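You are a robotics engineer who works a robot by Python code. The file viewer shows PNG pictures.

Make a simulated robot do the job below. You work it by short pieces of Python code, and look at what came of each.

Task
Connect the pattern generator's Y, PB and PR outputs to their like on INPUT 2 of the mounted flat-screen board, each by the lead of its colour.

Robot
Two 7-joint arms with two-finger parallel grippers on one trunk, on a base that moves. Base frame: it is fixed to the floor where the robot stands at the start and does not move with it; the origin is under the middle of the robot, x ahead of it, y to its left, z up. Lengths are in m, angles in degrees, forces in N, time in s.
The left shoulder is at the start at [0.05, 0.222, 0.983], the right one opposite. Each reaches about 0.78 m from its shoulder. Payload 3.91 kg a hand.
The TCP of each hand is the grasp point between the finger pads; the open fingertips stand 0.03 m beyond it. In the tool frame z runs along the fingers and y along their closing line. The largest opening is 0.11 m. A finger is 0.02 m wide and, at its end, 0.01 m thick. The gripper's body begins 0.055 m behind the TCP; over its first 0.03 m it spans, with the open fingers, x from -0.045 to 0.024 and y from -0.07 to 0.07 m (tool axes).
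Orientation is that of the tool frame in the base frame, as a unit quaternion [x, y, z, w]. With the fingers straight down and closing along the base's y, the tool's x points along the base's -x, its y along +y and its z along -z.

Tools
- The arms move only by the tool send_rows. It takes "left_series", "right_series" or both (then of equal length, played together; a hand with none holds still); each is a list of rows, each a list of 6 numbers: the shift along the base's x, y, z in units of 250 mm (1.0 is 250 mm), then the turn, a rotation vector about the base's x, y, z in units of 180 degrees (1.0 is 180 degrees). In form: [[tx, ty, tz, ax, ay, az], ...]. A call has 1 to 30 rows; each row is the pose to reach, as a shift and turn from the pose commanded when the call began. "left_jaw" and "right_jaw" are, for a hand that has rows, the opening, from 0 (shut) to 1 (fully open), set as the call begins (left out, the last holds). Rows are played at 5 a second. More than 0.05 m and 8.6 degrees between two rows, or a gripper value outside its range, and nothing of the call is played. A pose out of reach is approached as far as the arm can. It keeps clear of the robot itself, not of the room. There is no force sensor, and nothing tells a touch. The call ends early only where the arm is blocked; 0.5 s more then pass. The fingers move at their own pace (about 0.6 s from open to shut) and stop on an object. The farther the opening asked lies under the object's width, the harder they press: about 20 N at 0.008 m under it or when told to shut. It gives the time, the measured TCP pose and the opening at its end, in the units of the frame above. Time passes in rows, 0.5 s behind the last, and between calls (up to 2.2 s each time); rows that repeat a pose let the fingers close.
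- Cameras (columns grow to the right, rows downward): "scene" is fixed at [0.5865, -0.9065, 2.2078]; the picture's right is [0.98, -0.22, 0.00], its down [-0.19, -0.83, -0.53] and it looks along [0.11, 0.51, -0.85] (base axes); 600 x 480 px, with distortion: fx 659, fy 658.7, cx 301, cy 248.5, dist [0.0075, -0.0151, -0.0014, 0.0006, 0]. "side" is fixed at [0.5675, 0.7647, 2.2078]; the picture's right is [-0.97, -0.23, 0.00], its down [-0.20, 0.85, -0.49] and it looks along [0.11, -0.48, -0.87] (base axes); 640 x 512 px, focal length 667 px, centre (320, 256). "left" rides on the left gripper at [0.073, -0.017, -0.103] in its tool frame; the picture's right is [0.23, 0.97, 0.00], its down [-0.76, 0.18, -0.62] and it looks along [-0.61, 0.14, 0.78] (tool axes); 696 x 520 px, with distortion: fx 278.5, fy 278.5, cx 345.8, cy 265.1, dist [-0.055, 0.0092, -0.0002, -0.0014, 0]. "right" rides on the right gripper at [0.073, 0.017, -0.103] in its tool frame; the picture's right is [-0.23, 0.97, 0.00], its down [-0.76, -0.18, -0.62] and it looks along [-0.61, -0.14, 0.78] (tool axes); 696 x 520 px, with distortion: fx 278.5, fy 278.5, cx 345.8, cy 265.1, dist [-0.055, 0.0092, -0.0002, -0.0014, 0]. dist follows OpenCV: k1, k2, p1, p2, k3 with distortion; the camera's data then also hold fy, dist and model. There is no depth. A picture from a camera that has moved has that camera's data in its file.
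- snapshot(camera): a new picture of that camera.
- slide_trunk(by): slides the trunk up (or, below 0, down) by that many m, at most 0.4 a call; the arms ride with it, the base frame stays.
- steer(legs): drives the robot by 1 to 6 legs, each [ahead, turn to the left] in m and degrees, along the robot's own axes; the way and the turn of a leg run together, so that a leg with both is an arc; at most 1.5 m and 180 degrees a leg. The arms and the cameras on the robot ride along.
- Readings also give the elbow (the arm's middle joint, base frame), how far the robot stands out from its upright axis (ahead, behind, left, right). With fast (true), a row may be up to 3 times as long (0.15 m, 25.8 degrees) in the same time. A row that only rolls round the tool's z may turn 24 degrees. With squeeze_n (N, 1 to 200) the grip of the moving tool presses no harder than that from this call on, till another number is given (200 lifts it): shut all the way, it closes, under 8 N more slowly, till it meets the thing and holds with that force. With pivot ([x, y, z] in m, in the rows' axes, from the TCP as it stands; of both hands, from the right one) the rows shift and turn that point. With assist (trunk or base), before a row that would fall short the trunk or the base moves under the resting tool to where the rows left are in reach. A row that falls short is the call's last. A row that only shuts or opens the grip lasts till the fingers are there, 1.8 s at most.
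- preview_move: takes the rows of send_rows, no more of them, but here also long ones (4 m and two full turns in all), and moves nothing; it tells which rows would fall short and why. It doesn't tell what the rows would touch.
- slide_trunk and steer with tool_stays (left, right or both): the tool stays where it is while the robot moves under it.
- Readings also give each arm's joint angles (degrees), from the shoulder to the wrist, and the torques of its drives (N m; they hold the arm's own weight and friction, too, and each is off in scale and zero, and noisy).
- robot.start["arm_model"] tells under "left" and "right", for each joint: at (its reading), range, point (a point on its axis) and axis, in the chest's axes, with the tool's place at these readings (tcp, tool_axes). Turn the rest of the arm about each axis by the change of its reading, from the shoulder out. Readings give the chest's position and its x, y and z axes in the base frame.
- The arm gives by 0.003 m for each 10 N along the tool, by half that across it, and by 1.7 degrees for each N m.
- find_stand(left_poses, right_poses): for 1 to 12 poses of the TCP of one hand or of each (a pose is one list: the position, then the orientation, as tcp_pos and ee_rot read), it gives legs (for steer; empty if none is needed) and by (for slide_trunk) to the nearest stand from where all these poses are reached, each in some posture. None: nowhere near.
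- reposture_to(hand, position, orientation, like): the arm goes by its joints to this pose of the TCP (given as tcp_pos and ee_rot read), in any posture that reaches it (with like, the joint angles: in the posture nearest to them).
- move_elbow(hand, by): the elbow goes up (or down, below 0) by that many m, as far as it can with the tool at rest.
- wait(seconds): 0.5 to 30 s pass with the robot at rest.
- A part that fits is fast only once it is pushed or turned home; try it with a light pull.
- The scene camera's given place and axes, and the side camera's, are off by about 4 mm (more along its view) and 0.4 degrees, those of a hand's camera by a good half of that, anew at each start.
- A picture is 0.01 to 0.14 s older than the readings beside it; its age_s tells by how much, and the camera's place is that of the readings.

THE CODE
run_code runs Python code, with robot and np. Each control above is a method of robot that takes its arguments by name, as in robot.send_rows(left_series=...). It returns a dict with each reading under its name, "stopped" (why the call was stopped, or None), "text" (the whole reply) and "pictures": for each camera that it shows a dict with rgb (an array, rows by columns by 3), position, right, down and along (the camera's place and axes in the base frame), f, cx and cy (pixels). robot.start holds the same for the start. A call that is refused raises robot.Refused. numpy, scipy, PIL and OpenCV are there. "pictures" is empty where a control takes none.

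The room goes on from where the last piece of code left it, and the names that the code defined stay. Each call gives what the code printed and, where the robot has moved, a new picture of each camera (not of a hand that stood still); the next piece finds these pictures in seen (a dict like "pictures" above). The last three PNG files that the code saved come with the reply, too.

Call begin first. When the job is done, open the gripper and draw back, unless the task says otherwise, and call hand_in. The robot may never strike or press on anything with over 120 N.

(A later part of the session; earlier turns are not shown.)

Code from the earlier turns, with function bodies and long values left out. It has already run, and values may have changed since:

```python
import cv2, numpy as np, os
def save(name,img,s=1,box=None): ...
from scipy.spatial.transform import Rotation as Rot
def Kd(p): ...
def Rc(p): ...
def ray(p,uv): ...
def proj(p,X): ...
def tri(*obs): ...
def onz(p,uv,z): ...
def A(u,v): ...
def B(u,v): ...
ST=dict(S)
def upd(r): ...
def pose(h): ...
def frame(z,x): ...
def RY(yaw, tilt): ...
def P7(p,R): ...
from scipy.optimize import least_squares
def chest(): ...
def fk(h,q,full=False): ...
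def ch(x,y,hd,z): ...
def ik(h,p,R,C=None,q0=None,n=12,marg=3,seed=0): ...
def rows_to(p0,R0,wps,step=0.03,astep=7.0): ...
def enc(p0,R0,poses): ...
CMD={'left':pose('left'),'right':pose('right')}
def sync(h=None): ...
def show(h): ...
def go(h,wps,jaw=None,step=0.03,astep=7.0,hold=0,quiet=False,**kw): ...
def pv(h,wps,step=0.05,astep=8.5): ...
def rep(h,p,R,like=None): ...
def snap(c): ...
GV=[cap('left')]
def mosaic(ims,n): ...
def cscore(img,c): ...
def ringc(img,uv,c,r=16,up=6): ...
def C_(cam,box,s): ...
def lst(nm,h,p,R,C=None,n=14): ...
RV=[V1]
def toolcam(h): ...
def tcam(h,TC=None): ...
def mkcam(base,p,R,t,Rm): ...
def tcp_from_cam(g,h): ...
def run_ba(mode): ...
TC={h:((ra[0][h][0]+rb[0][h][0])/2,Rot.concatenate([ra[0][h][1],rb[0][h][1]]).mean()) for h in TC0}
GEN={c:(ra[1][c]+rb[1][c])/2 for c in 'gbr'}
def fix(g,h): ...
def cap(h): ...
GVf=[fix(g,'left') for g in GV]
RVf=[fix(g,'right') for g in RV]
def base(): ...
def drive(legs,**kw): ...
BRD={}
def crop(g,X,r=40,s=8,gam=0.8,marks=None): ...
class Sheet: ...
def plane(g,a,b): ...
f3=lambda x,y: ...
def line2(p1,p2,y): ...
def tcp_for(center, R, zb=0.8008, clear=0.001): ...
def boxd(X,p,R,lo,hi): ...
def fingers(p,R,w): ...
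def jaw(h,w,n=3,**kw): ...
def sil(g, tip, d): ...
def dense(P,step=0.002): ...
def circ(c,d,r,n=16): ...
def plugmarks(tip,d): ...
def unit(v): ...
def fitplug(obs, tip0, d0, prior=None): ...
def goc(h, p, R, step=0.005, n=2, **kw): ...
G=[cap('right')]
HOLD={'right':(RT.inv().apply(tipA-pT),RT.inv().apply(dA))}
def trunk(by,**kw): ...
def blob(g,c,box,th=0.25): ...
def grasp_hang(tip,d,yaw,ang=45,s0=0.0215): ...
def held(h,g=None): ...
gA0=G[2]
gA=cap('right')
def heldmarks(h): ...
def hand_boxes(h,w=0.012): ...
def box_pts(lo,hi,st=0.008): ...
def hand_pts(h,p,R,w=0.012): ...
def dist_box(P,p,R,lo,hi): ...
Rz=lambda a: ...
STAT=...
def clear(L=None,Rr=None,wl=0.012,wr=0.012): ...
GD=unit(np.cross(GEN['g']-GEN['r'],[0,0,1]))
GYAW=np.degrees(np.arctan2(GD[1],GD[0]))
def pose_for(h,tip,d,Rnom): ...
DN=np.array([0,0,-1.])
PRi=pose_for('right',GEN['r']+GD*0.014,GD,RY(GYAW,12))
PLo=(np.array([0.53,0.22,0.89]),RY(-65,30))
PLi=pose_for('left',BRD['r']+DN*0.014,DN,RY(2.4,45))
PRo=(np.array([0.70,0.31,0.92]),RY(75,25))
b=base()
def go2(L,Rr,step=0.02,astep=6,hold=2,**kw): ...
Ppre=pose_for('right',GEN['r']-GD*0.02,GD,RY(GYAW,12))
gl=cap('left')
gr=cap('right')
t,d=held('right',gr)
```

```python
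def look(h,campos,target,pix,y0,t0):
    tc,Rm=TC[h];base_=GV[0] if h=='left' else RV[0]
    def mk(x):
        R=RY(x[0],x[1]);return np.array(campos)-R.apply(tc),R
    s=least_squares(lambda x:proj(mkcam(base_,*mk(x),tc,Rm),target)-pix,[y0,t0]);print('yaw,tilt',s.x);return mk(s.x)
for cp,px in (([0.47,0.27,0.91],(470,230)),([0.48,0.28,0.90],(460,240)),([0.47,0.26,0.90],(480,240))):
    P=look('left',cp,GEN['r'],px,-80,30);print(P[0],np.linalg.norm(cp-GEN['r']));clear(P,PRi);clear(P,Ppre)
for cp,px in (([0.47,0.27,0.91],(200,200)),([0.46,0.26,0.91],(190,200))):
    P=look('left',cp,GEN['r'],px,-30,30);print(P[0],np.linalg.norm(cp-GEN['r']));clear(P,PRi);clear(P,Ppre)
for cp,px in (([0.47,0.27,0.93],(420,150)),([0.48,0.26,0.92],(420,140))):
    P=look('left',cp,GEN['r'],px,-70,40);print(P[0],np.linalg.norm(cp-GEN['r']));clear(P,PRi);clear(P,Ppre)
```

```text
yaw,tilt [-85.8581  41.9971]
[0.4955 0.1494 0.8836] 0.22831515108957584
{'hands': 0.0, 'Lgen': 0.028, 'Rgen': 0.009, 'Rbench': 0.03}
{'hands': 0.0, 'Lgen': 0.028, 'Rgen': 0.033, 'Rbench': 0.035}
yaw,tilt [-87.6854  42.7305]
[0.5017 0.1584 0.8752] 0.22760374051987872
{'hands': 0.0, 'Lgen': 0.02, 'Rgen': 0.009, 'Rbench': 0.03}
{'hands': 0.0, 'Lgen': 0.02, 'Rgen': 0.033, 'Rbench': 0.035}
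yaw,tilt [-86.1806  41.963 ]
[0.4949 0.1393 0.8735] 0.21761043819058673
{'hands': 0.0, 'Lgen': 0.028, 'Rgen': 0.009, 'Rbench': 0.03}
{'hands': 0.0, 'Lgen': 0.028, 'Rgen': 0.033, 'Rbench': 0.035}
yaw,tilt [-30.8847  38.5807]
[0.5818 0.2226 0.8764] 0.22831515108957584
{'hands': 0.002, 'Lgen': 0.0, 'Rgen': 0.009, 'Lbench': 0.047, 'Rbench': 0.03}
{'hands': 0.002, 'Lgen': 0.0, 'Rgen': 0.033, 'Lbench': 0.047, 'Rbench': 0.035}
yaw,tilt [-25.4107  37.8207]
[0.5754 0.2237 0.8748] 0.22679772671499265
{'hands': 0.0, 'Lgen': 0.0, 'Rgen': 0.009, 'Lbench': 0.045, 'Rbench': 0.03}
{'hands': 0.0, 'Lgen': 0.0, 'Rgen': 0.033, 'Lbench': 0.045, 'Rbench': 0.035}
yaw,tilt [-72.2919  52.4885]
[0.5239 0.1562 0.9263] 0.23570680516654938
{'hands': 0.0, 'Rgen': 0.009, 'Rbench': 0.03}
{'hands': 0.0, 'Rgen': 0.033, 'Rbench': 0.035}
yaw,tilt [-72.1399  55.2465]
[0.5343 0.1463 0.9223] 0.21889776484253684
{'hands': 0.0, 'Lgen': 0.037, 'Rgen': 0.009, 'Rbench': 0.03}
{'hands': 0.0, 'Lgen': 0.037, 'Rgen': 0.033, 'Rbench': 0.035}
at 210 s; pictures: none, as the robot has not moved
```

```python
def occluded(cam,X,p,R,boxes,m=0.003):
    P=cam+(X-cam)*np.linspace(0.05,0.97,60)[:,None]
    return min(dist_box(P,p,R,*b) for b in boxes)<m
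def search_view(h,targets,others,prange,yaws,tilts,n=3000,w=0.012,minc=0.02,seed=0,top=5,score=None):
    rng=np.random.default_rng(seed);o='left' if h=='right' else 'right';out=[];tc,Rm=TC[h];base_=GV[0] if h=='left' else RV[0]
    loc=np.vstack([box_pts(*b,0.012) for b in hand_boxes(h,w)]);hb=hand_boxes(h,w)
    own=[hb[2]] + ([hb[0],hb[1],([0.0,-0.008,0.02],[0.03,0.008,0.05])] if w<0.03 else [([-0.01,s*w/2-(0.018 if s<0 else 0),-0.055],[0.01,s*w/2+(0.018 if s>0 else 0),0.03]) for s in (-1,1)])
    for i in range(n):
        p=np.array([rng.uniform(*r) for r in prange]);y=rng.uniform(*yaws);t=rng.uniform(*tilts);R=RY(y,t)
        cam=mkcam(base_,p,R,tc,Rm);uv=np.atleast_2d(proj(cam,targets))
        if (uv<[40,40]).any() or (uv>[656,400]).any() or ((targets-cam['position'])@cam['along']).min()<0.05: continue
        if any(occluded(cam['position'],X,p,R,own,0.004) for X in targets): continue
        if any(occluded(cam['position'],X,*STAT['gen'][:2],[STAT['gen'][2:]],1e-5) for X in targets): continue
        P=p+R.apply(loc)
        c=min([dist_box(P,*O,*b) for O in others for b in hand_boxes(o)]+[dist_box(P,*b) for b in STAT.values()])
        if c<minc: continue
        v=targets[0]-cam['position'];dep=v@cam['along']
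        out.append((dep if score is None else score(dep,unit(v)),p,y,t,c,uv[0],unit(v),dep))
    out.sort(key=lambda a:a[0])
    for a in out[:top]: print(np.round(a[1],3),round(a[2]),round(a[3]),'clear',round(a[4],3),'px',np.round(a[5]),'dir',np.round(a[6],2),'depth',round(a[7],3))
    return out
res=search_view('left',np.array([GEN['r']-GD*0.002,GEN['r']-GD*0.03]),[PRi,Ppre],[(0.45,0.62),(0.17,0.27),(0.85,0.98)],(-115,-40),(10,55),n=5000,score=lambda dep,v:dep/(abs(v[1])+0.2)*(1+0.5*abs(v[2])))
```

```text
[0.608 0.267 0.852] -50 54 clear 0.024 px [194. 205.] dir [ 0.3  -0.95 -0.07] depth 0.231
[0.453 0.203 0.87 ] -107 53 clear 0.043 px [556. 249.] dir [ 0.47 -0.87 -0.15] depth 0.208
[0.461 0.192 0.928] -111 54 clear 0.02 px [587. 164.] dir [ 0.41 -0.84 -0.37] depth 0.185
[0.512 0.22  0.88 ] -113 51 clear 0.028 px [492. 230.] dir [ 0.2  -0.96 -0.21] depth 0.224
[0.536 0.205 0.889] -109 50 clear 0.024 px [456. 214.] dir [ 0.15 -0.95 -0.26] depth 0.222
at 210 s; pictures: none, as the robot has not moved
```

```python
PLo=(np.array([0.525,0.21,0.885]),RY(-108,50))
for P in rows_to(*CMD['left'],[PLo],0.05,12): clear(P,Ppre)
clear(PLo,PRi);pv('left',PLo)
go('left',PLo,hold=2)
gl=cap('left');gr=cap('right')
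t,d=held('right',gr)
sh=Sheet('a.png',[gl],t-d*0.015,r=60,sc=8,marks=lambda g:np.vstack([plugmarks(t,d)(g),circ(GEN['r'],GD,0.0075),circ(GEN['b'],GD,0.0075)]))
```

```text
{'hands': 0.041, 'Lgen': 0.038, 'Rgen': 0.033, 'Rbench': 0.035}
{'hands': 0.044, 'Lgen': 0.04, 'Rgen': 0.033, 'Rbench': 0.035}
{'hands': 0.044, 'Lgen': 0.04, 'Rgen': 0.033, 'Rbench': 0.035}
{'hands': 0.039, 'Lgen': 0.028, 'Rgen': 0.033, 'Rbench': 0.035}
{'hands': 0.035, 'Lgen': 0.028, 'Rgen': 0.009, 'Rbench': 0.03}
every row is in reach
left p [0.5228 0.2071 0.8844] err [-2.2 -2.9 -0.6] rot err [-0.4  0.4  0.3] w 0.0102 q [67.5, 26.6, -85.6, 88.2, 116.7, -58.1, -69.4] elb [0.3893, 0.5686, 1.0449]
at 212 s; pictures: scene, left, side, a.png
```

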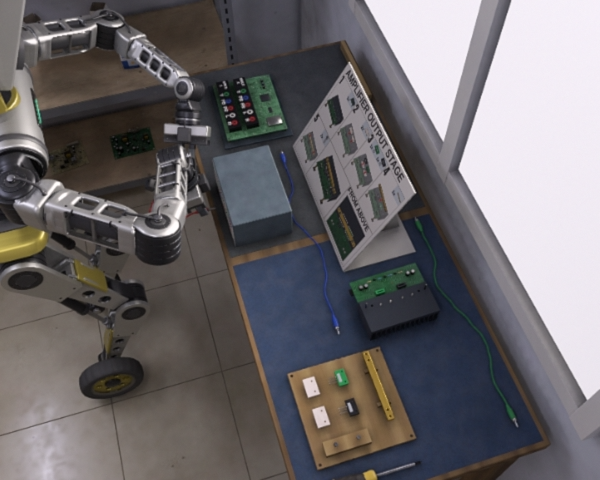

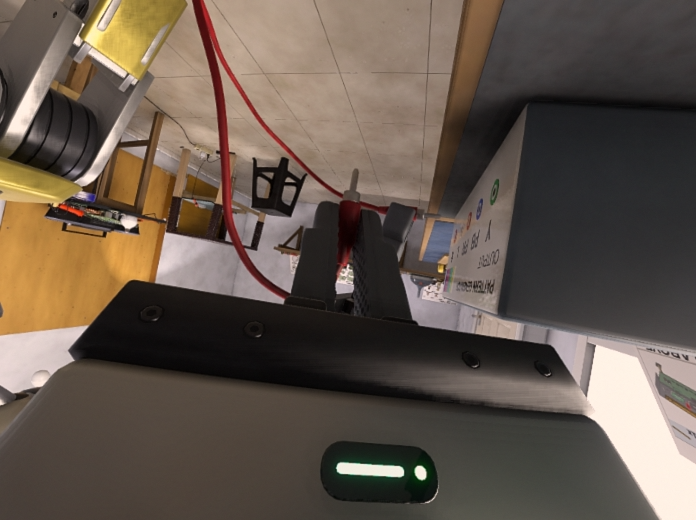

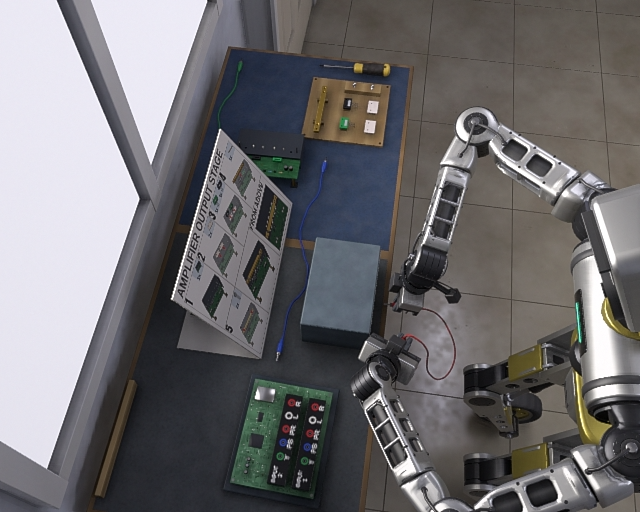

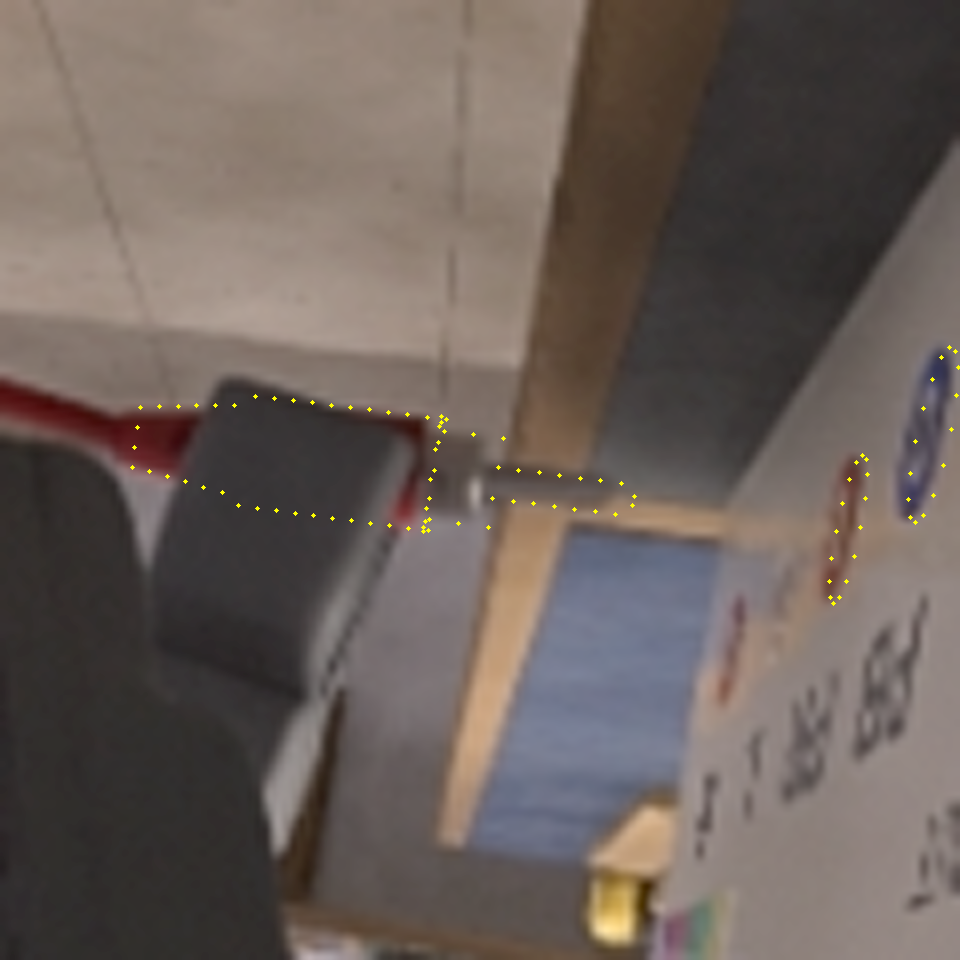

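```python
Xr=GEN['r']+2*(GEN['r']-GEN['b'])
GEN['rR']=tri(*[(RVf[i],ringc(RVf[i]['rgb'],proj(RVf[i],Xr),'r',r=20)[0]) for i in (1,2)],(GVf[0],proj(GVf[0],Xr)))[0];print(GEN['rR']-Xr)
GEN['rR']=Xr
def refine(g,pts,r=18,verbose=True):
    # shift the camera (and tool) so that the known rings fit
    obs=[(X,ringc(g['rgb'],proj(g,X),c[0],r=r)[0]) for c,X in pts]
    def f(x):
        c=dict(g);c['position']=g['position']+x/1000
        return np.r_[np.concatenate([(proj(c,X)-uv)/0.2 for X,uv in obs]),x/0.6]
    s=least_squares(f,np.zeros(3));o=dict(g);o['position']=g['position']+s.x/1000;o['tcp']=(g['tcp'][0]+s.x/1000,g['tcp'][1])
    if verbose: print(' refine mm',np.round(s.x,2),'res px',np.round(s.fun[:-3]*0.2,2))
    return o
HOLD['right']=(HOLD['right'][0]+np.array([0.0004,0,0.0004]),HOLD['right'][1])
def servo(h,sock,axis,gap,pts,n=3,tol=0.0003,r=18):
    for i in range(n):
        g=cap(h)
        if pts: g=refine(g,pts,r=r)
        t,d=held(h,g);e=sock-axis*gap-t;ax=np.cross(d,axis)
        print(' tip err mm',np.round(-e*1000,2),'tilt deg',np.round(np.degrees(ax),2))
        if np.linalg.norm(e-axis*(e@axis))<tol and abs(e@axis)<0.001 and np.linalg.norm(ax)<0.01: break
        if i==n-1: break
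        pc,Rc0=CMD[h];Rn=Rot.from_rotvec(ax)*Rc0
        go(h,(pc+e+Rc0.apply(HOLD[h][0])-Rn.apply(HOLD[h][0]),Rn),step=0.004,hold=2,quiet=True)
    return g
ptsG=[('g',GEN['g']),('b',GEN['b']),('r',GEN['rR'])]
gr=servo('right',GEN['r'],GD,0.003,ptsG,n=4)
gl=cap('left');t,d=held('right',gr)
sh=Sheet('a.png',[gl,gr],t,r=36,sc=10,marks=lambda g:np.vstack([plugmarks(t,d)(g),circ(GEN['r'],GD,0.0075),circ(GEN['b'],GD,0.0075)]))
```

```text
[ 0.0005 -0.      0.0001]
 refine mm [-0.08  0.16 -0.5 ] res px [ 0.05 -0.08 -0.11  0.02  0.07  0.04]
 tip err mm [-18.98   0.98  -0.47] tilt deg [ 0.   -0.02  0.04]
 refine mm [0.61 0.06 0.1 ] res px [-0.01 -0.15 -0.08 -0.02  0.1   0.23]
 tip err mm [-0.6  -0.68  0.06] tilt deg [ 0.   -0.    0.05]
 refine mm [ 0.09 -0.1  -0.42] res px [-0.02 -0.18 -0.06  0.01  0.08  0.18]
 tip err mm [ 0.65 -0.02  0.15] tilt deg [-0.    0.05  0.05]
at 214 s; pictures: scene, right, side, a.png
```

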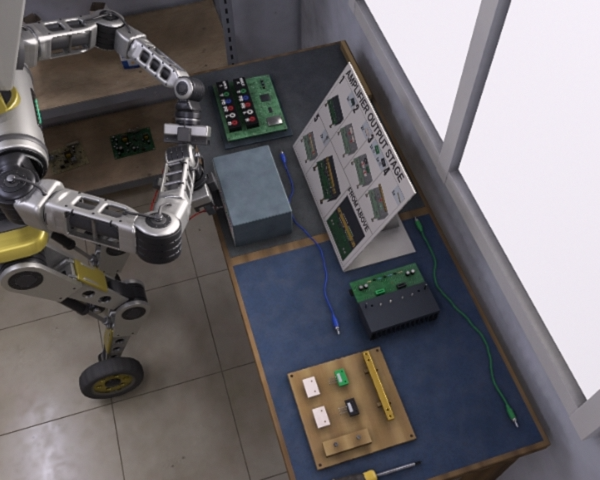

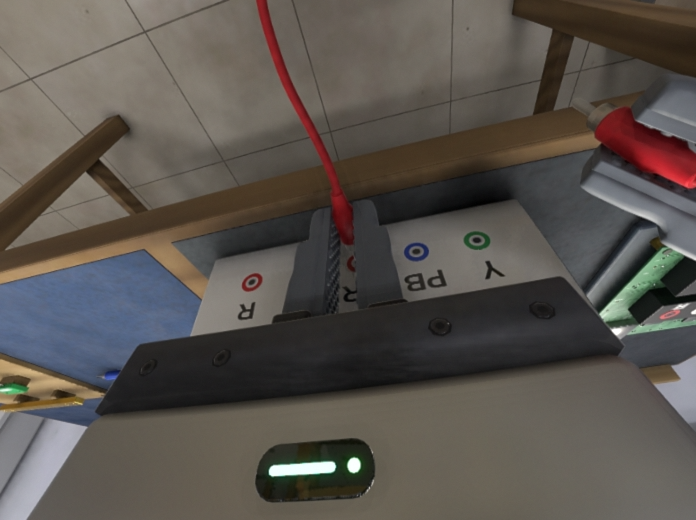

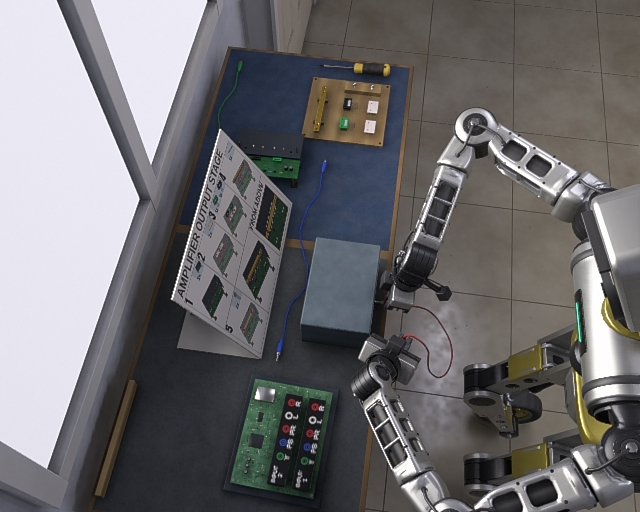

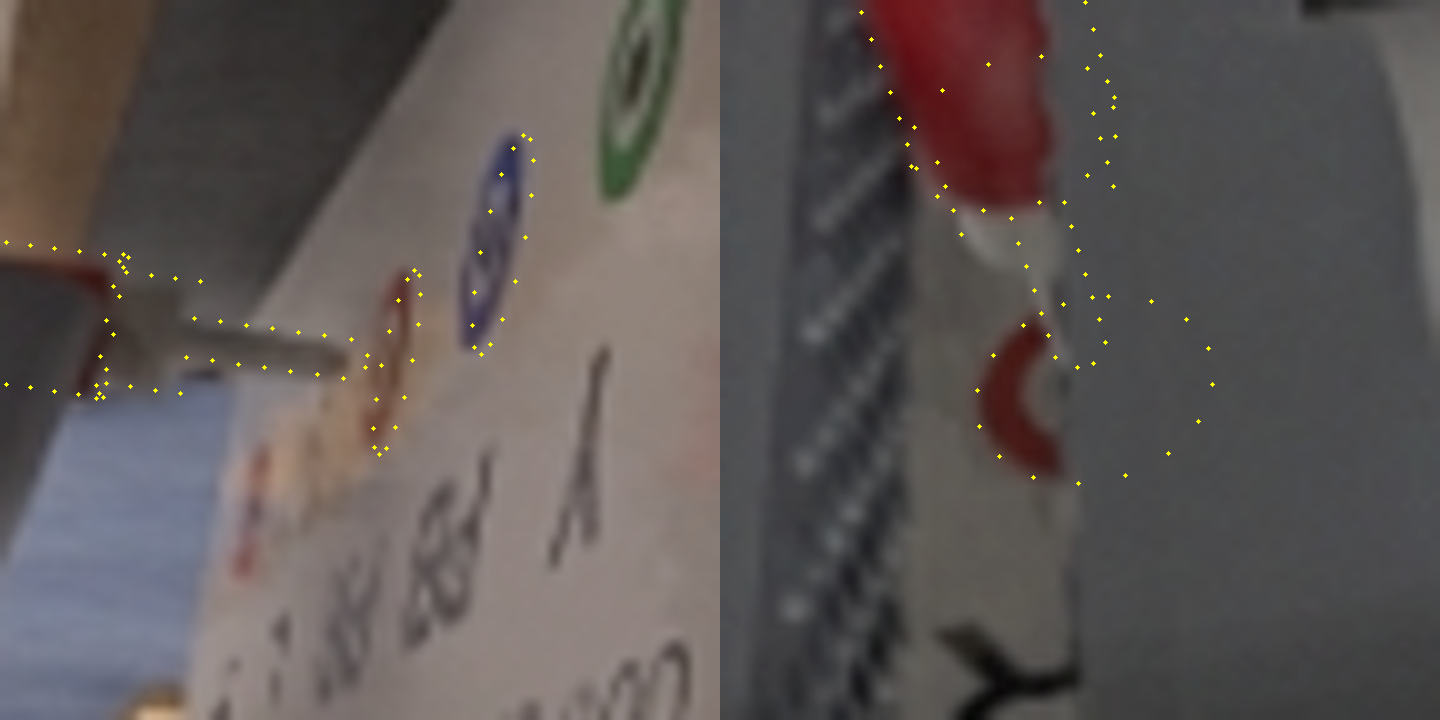

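```python
HOLD['right']=(HOLD['right'][0]+np.array([0.0006,0,-0.0005]),HOLD['right'][1])
go('right',(CMD['right'][0]+[0,0,-0.0005],CMD['right'][1]),hold=1,quiet=True)
def push(h,sock,axis,steps,pts,obs=None,maxlag=0.003,r=18):
    log=[];g=refine(cap(h),pts,r=r,verbose=False) if pts else cap(h)
    off0=(CMD[h][0]-g['tcp'][0])@axis
    for s in steps:
        rr=go(h,(CMD[h][0]+axis*s,CMD[h][1]),step=0.002,hold=1,quiet=True)
        g=cap(h)
        if pts: g=refine(g,pts,r=r,verbose=False)
        t,d=held(h,g);e=t-sock;lag=(CMD[h][0]-g['tcp'][0])@axis-off0
        print('depth %.1f lat'%(e@axis*1000),np.round((e-axis*(e@axis))*1000,1),'lag %.1f'%(lag*1000),'tilt',np.round(np.degrees(np.cross(axis,d)),1),'w',ST[h+'_grip_width'],'tq',ST[h+'_joint torques'])
        log.append((g,cap(obs) if obs else None))
        if lag>maxlag or rr['stopped']: break
    return log
log=push('right',GEN['r'],GD,[0.002]*5,ptsG,'left',maxlag=0.002)
sh=Sheet('a.png',[l[1] for l in log],GEN['r']-GD*0.015,r=40,sc=6)
```

```text
depth -1.6 lat [ 0.  -0.5  0.3] lag 0.4 tilt [ 0.  -0.1  0. ] w 0.01 tq [8.21, 0.11, 4.21, -0.18, -0.26, 0.11, -0.13]
depth 0.5 lat [ 0.1 -1.3  0.3] lag 0.3 tilt [-0.   0.1 -0. ] w 0.01 tq [8.12, -0.41, 4.26, -0.02, -0.26, 0.1, -0.14]
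depth 1.3 lat [ 0.1 -1.1 -0. ] lag 1.4 tilt [-0.   0.3  0.1] w 0.01 tq [8.73, -0.1, 4.65, -1.55, -0.93, 0.02, -0.12]
depth 3.5 lat [ 0.  -0.3 -0.3] lag 1.2 tilt [-0.   0.3  0.1] w 0.01 tq [8.91, 0.26, 4.61, -1.82, -1.0, -0.05, -0.1]
depth 4.5 lat [ 0.  -0.3 -0.2] lag 2.2 tilt [-0.   0.3  0.3] w 0.01 tq [9.25, 0.47, 4.7, -3.04, -1.46, -0.05, -0.1]
at 217 s; pictures: scene, right, side, a.png
```

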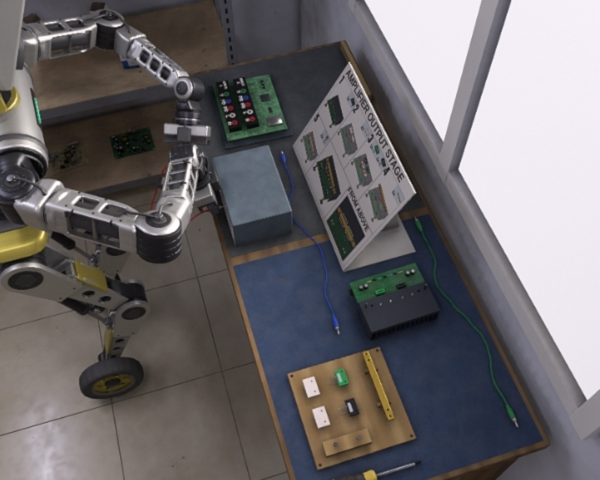

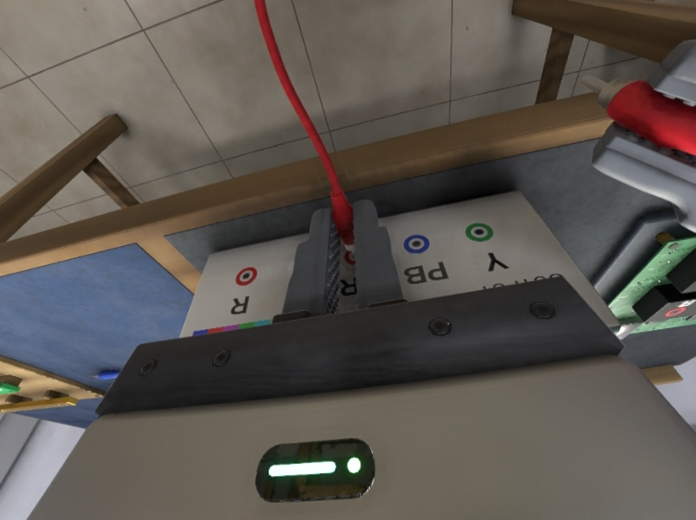

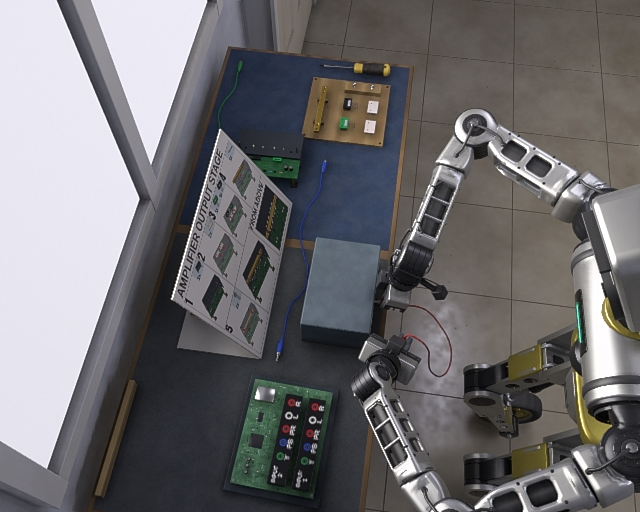

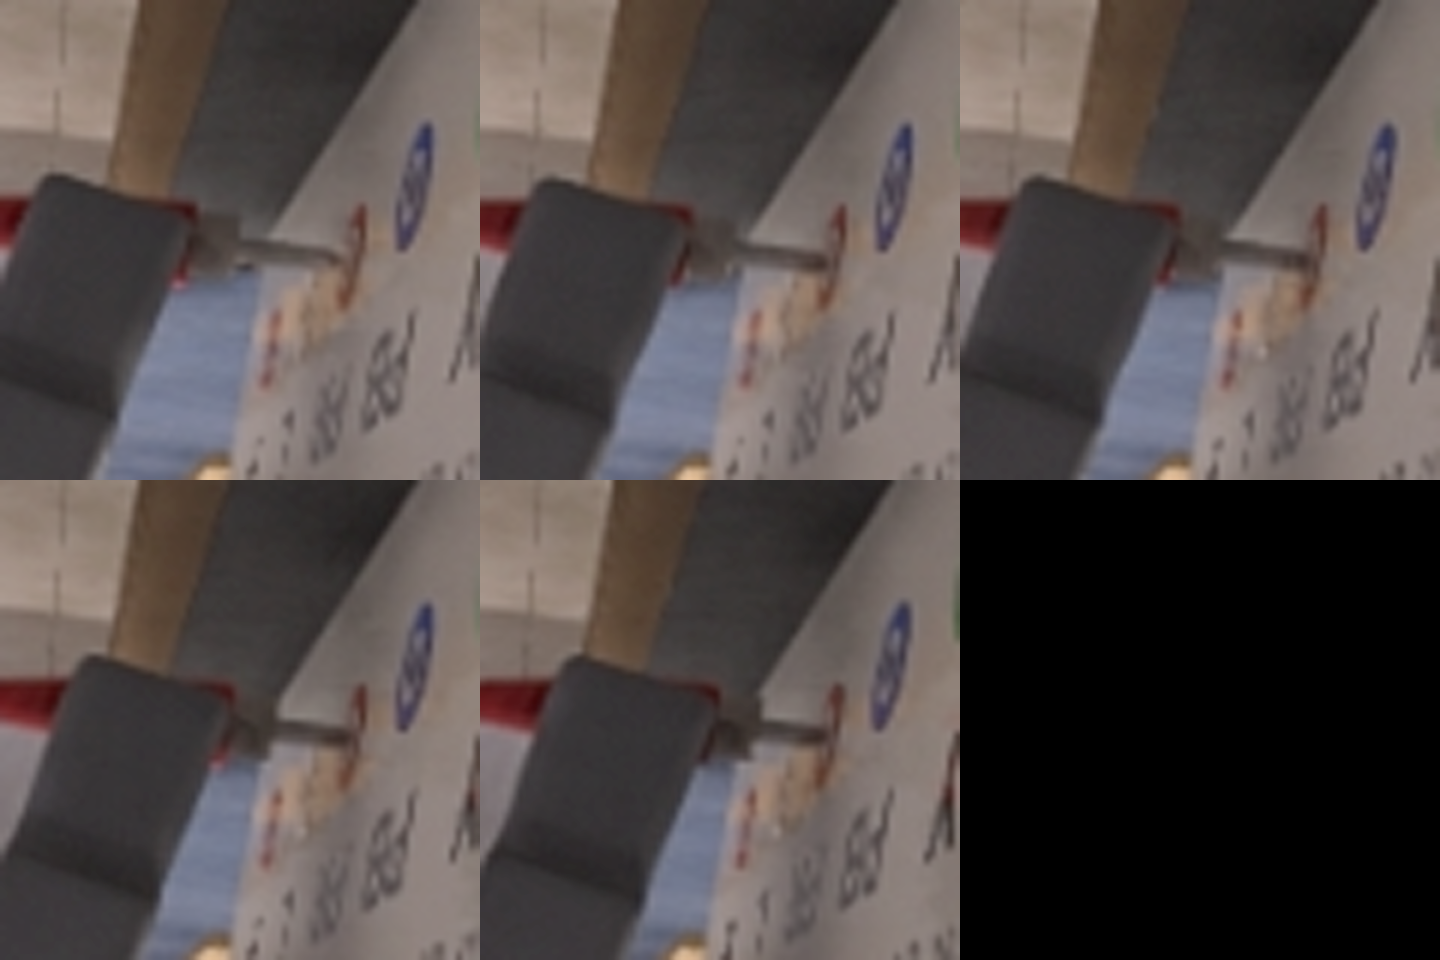

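```python
def jac(h,q,tipl):
    c,Rc_=chest();P,T=fk(h,q);X=P+T@tipl;J=[]
    for i in range(7):
        q2=np.array(q,float);q2[i]+=0.01;P2,T2=fk(h,q2);J.append(Rc_@(P2+T2@tipl-X)/np.radians(0.01))
    return np.array(J)
TQ0={}
def force(h):
    J=jac(h,ST[h+'_joint angles'],HOLD[h][0]);dt=np.array(ST[h+'_joint torques'])-TQ0[h]
    w=np.array([1,1,1.5,1.5,3,3,3.])
    return np.linalg.lstsq(J*w[:,None],dt*w,rcond=None)[0]
TQ0['right']=np.array([8.16,-0.15,4.23,-0.1,-0.26,0.1,-0.135]);print(force('right'))
def push(h,sock,axis,steps,pts,obs=None,maxf=20,r=18,stop=None):
    log=[]
    for s in steps:
        rr=go(h,(CMD[h][0]+axis*s,CMD[h][1]),step=0.002,hold=1,quiet=True)
        g=cap(h);F=force(h)
        if pts: g=refine(g,pts,r=r,verbose=False)
        t,d=held(h,g);e=t-sock;lag=(CMD[h][0]-g['tcp'][0])@axis
        print('depth %.1f lat'%(e@axis*1000),np.round((e-axis*(e@axis))*1000,1),'lag %.1f'%(lag*1000),'tilt',np.round(np.degrees(np.cross(axis,d)),1),'w',ST[h+'_grip_width'],'F',np.round(F,1))
        log.append((g,cap(obs) if obs else None))
        if abs(F@axis)>maxf or rr['stopped'] or (stop and e@axis>stop): break
    return log
log=push('right',GEN['r'],GD,[0.002]*6,ptsG,'left',maxf=20)
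sh=Sheet('a.png',[l[1] for l in log],GEN['r']-GD*0.015,r=40,sc=6)
```

```text
[ 7.2503 -0.8783 -2.4377]
depth 7.0 lat [ 0.  -0.3 -0.3] lag 3.3 tilt [-0.   0.3  0.2] w 0.01 F [ 6.2 -0.9 -1.9]
depth 7.9 lat [ 0.  -0.3 -0.2] lag 4.4 tilt [-0.   0.3  0.2] w 0.01 F [ 9.7 -0.8 -4.9]
depth 8.3 lat [ 0.  -0.3 -0.2] lag 6.0 tilt [-0.   0.3  0.3] w 0.01 F [11.3 -0.7 -5.3]
depth 9.5 lat [ 0.  -0.3 -0.3] lag 6.8 tilt [-0.   0.5  0.2] w 0.01 F [14.9 -0.1 -6.2]
depth 12.3 lat [ 0.  -0.2 -0.4] lag 6.0 tilt [-0.   0.5  0.2] w 0.01 F [14.  -0.4 -6.2]
depth 13.8 lat [ 0.  -0.3 -0.4] lag 6.5 tilt [-0.   0.6  0.3] w 0.01 F [16.4  0.2 -7.3]
at 221 s; pictures: scene, right, side, a.png
```

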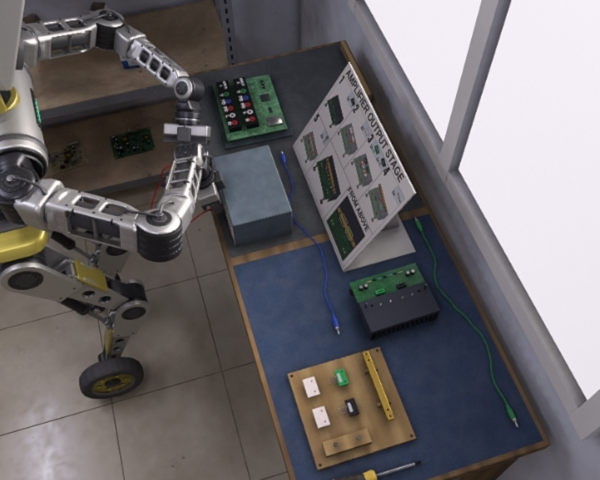

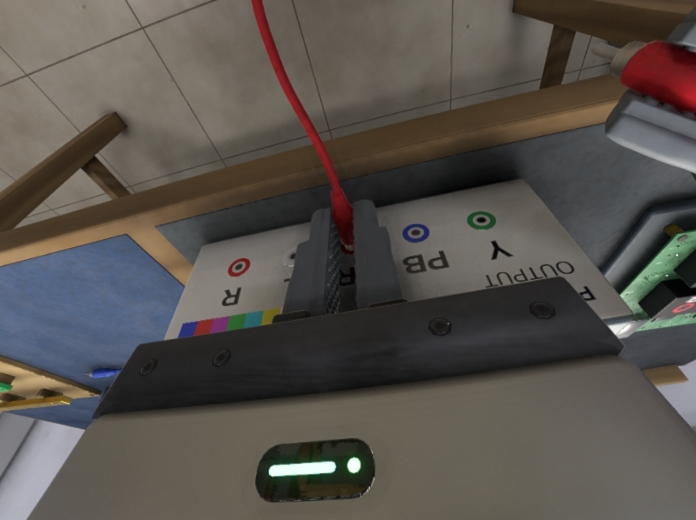

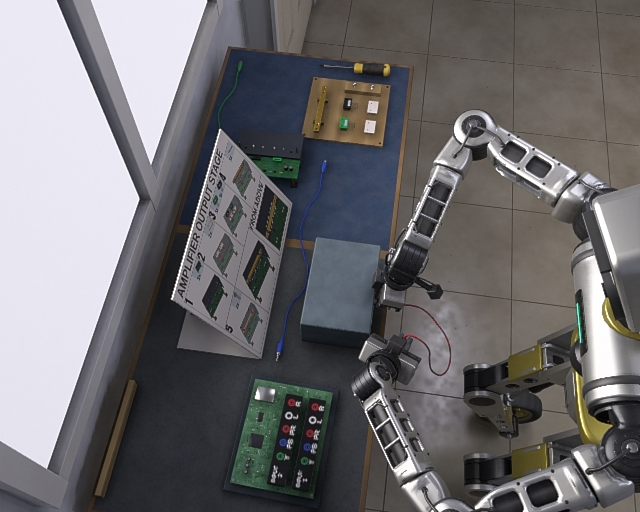

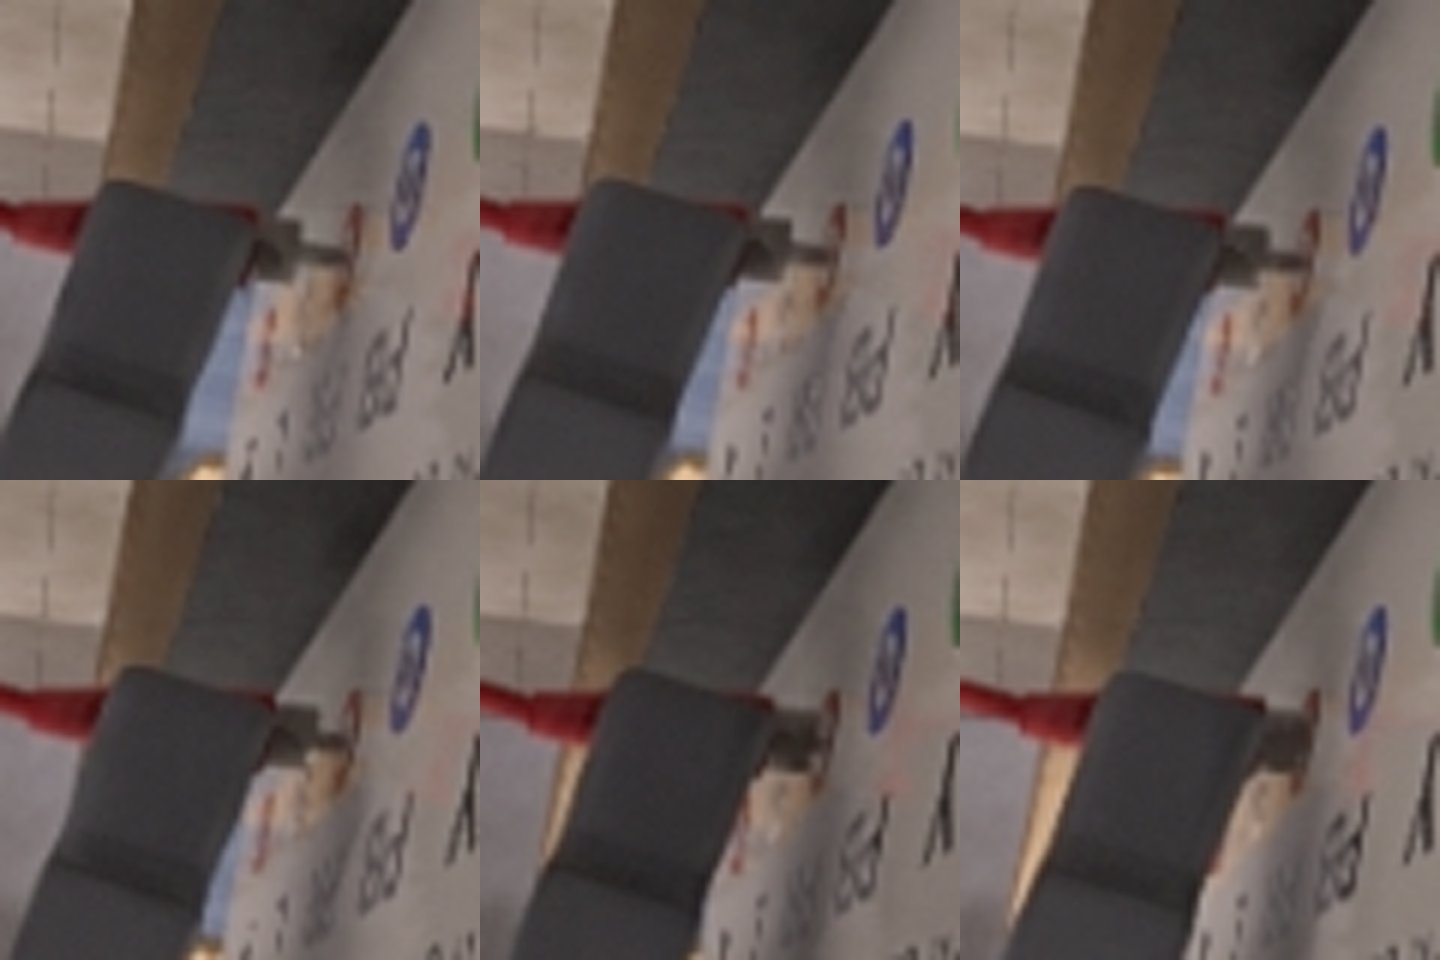

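```python
log=push('right',GEN['r'],GD,[0.0015]*3,ptsG,'left',maxf=25)
sh=Sheet('a.png',[l[1] for l in log],GEN['r']-GD*0.01,r=24,sc=10,gam=0.6)
```

```text
depth 13.8 lat [ 0.  -0.2 -0.4] lag 7.9 tilt [-0.   0.7  0.3] w 0.01 F [16.9 -0.1 -5.4]
depth 13.8 lat [ 0.  -0.3 -0.5] lag 9.3 tilt [-0.1  0.9  0.2] w 0.01 F [18.7 -0.4 -5.5]
depth 13.8 lat [ 0.  -0.2 -0.7] lag 10.6 tilt [-0.1  1.1  0.2] w 0.01 F [23.5 -0.7 -7.5]
at 222 s; pictures: scene, side, a.png
```

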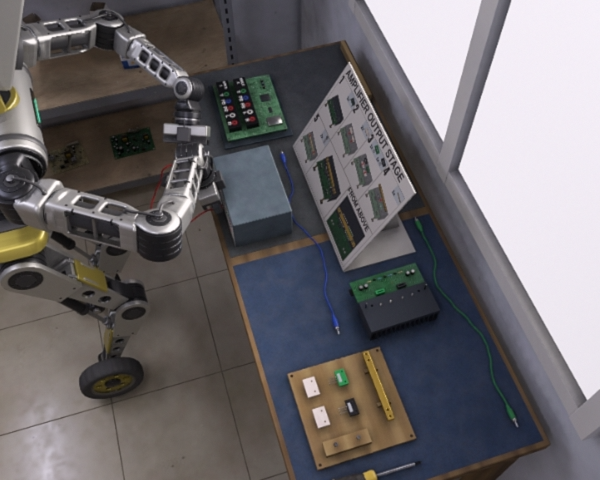

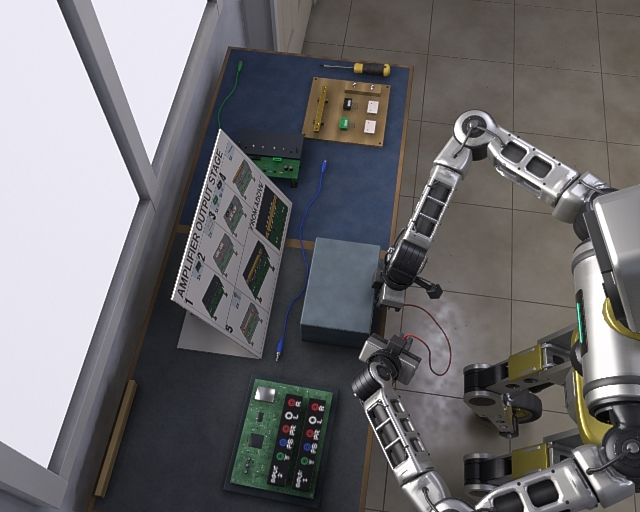

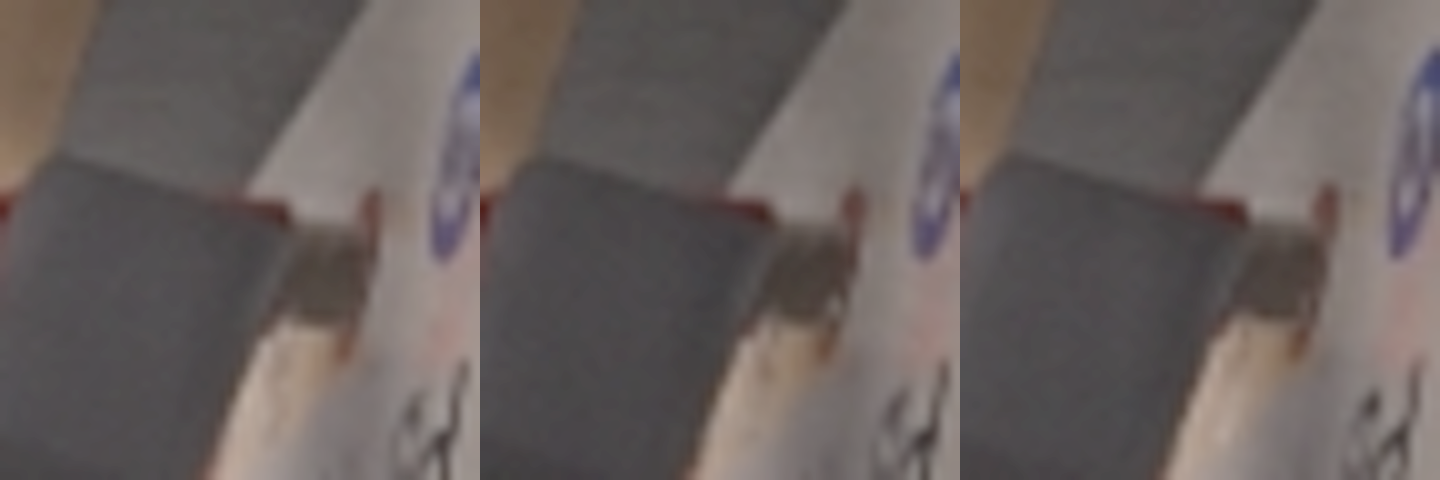

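```python
log=push('right',GEN['r'],GD,[-0.004,-0.003,-0.002,-0.001,-0.001],ptsG,'left',maxf=25)
```

```text
depth 13.9 lat [ 0.  -0.2 -0.6] lag 6.8 tilt [-0.   0.5  0.3] w 0.01 F [15.  -0.6 -5.8]
depth 13.9 lat [ 0.  -0.3 -0.6] lag 3.9 tilt [-0.   0.3  0.2] w 0.01 F [ 8.5 -1.  -2. ]
depth 13.9 lat [ 0.  -0.3 -0.6] lag 2.0 tilt [-0.   0.2  0.3] w 0.01 F [ 3.1 -1.9  0.1]
depth 13.9 lat [ 0.  -0.2 -0.6] lag 1.0 tilt [-0.   0.1  0.3] w 0.01 F [ 3.1 -1.9 -0.5]
depth 13.9 lat [ 0.  -0.2 -0.5] lag 0.2 tilt [ 0.  -0.1  0.2] w 0.01 F [-2.1 -3.1  1.4]
at 226 s; pictures: scene, side
```

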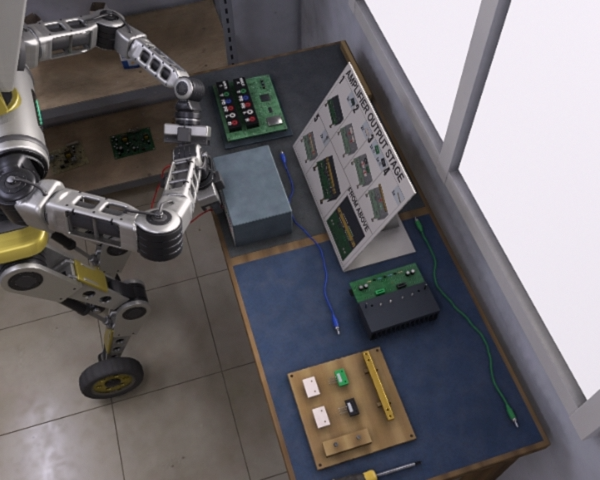

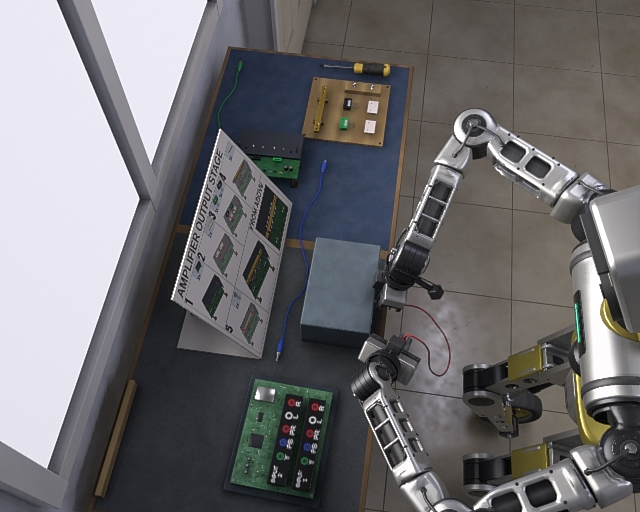

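```python
log=push('right',GEN['r'],GD,[-0.001,0.004,0.003,-0.005],ptsG,'left',maxf=25)
jaw('right',0.024,n=4)
p,R=CMD['right']
go('right',[(p+[-0.003,0,0.03],R),(p+[-0.02,0,0.06],R)],step=0.01,hold=2)
gl=cap('left');gr=cap('right')
tH=GEN['r']+GD*0.014
sh=Sheet('a.png',[gl,gr],tH-GD*0.025,r=45,sc=8,marks=plugmarks(tH,GD))
```

```text
depth 13.8 lat [ 0.  -0.2 -0.5] lag -0.7 tilt [ 0.  -0.2  0.2] w 0.01 F [-5.4 -3.6  3.1]
depth 13.8 lat [ 0.  -0.3 -0.5] lag 3.2 tilt [-0.   0.1  0.3] w 0.01 F [ 5.1 -2.9 -1.1]
depth 13.9 lat [ 0.  -0.3 -0.6] lag 5.9 tilt [-0.   0.4  0.3] w 0.01 F [11.3 -1.9 -3.8]
depth 13.9 lat [ 0.  -0.3 -0.5] lag 1.2 tilt [ 0.  -0.1  0.2] w 0.01 F [ 0.2 -2.6  0.7]
w 0.024
right p [0.5575 0.0945 0.9211] err [ 0.6  0.6 -0.3] rot err [-0.  -0.   0.1] w 0.024 q [97.6, 44.3, -106.7, 118.3, 78.2, -75.0, 79.0] elb [0.4505, -0.1796, 1.168]
at 232 s; pictures: scene, right, side, a.png
```

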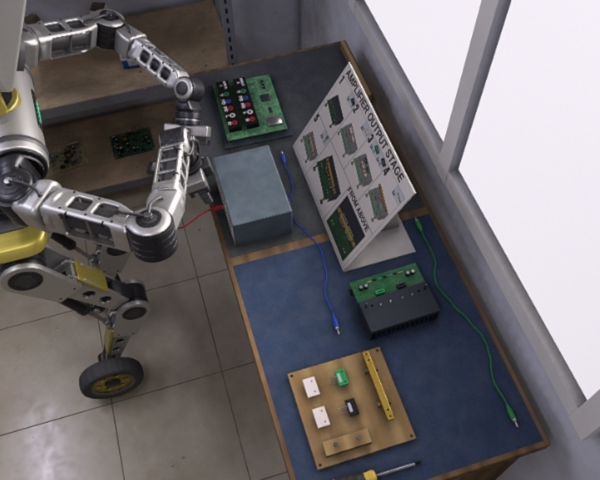

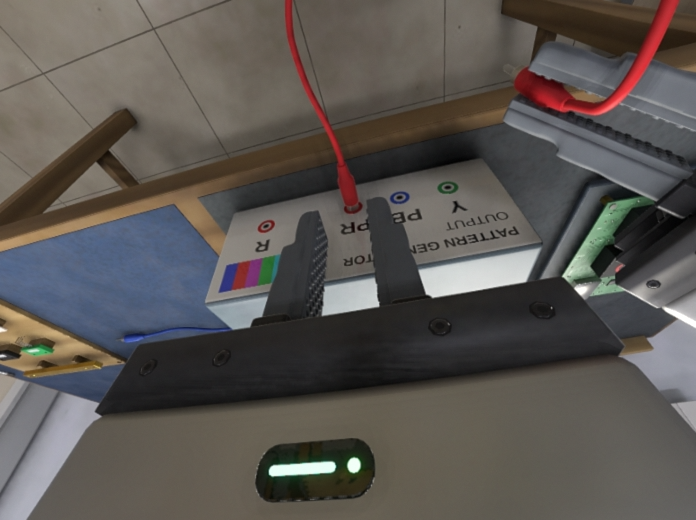

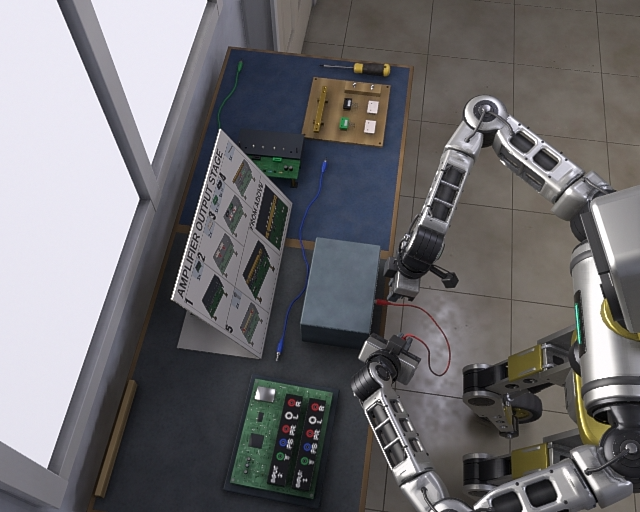

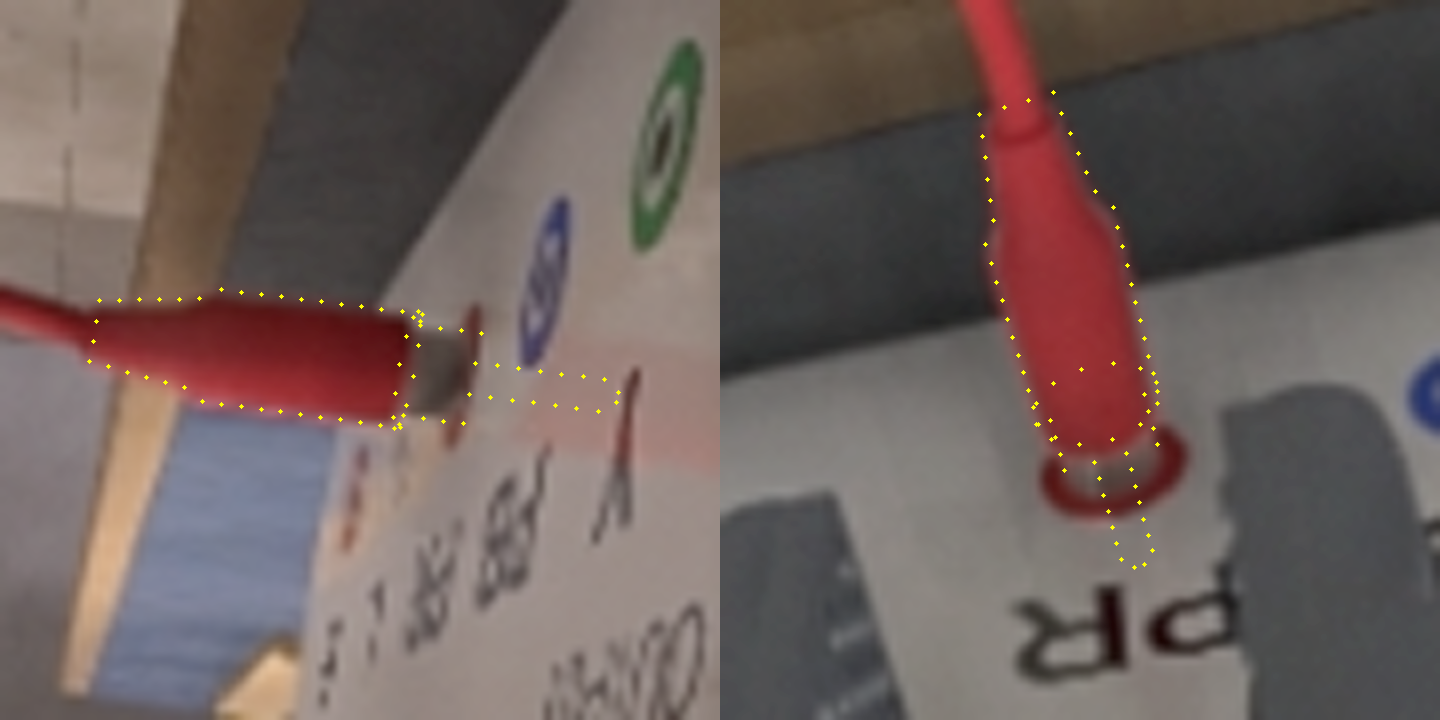

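```python
go('right',([0.53,0.04,0.98],RY(20,20)),jaw=1.0)
Li=pose_for('left',BRD['r']+DN*0.014,DN,RY(2.4,45));Lpre=pose_for('left',BRD['r']-DN*0.02,DN,RY(2.4,45))
wps=[(np.array([0.51,0.30,0.93]),RY(-60,45)),(np.array([0.59,0.385,0.935]),RY(-15,45)),(Lpre[0]+[-0.04,-0.01,0.01],Lpre[1])]
pv('left',wps+[Lpre,Li])
go('left',wps,step=0.012,astep=4,hold=2)
```

```text
right p [0.5288 0.0402 0.9807] err [-1.2  0.2  0.7] rot err [-0.2  0.2 -0. ] w 0.1098 q [106.9, 63.9, -105.4, 134.1, 78.1, -74.1, 59.2] elb [0.3811, -0.2563, 1.1829]
every row is in reach
left p [0.6662 0.4147 0.9194] err [-0.  -1.  -0.1] rot err [ 0.1 -0.   0.1] w 0.0102 q [72.1, 41.4, -85.0, 103.7, 34.4, -65.1, 67.8] elb [0.3472, 0.6321, 1.0789]
at 241 s; pictures: scene, right, left, side
```

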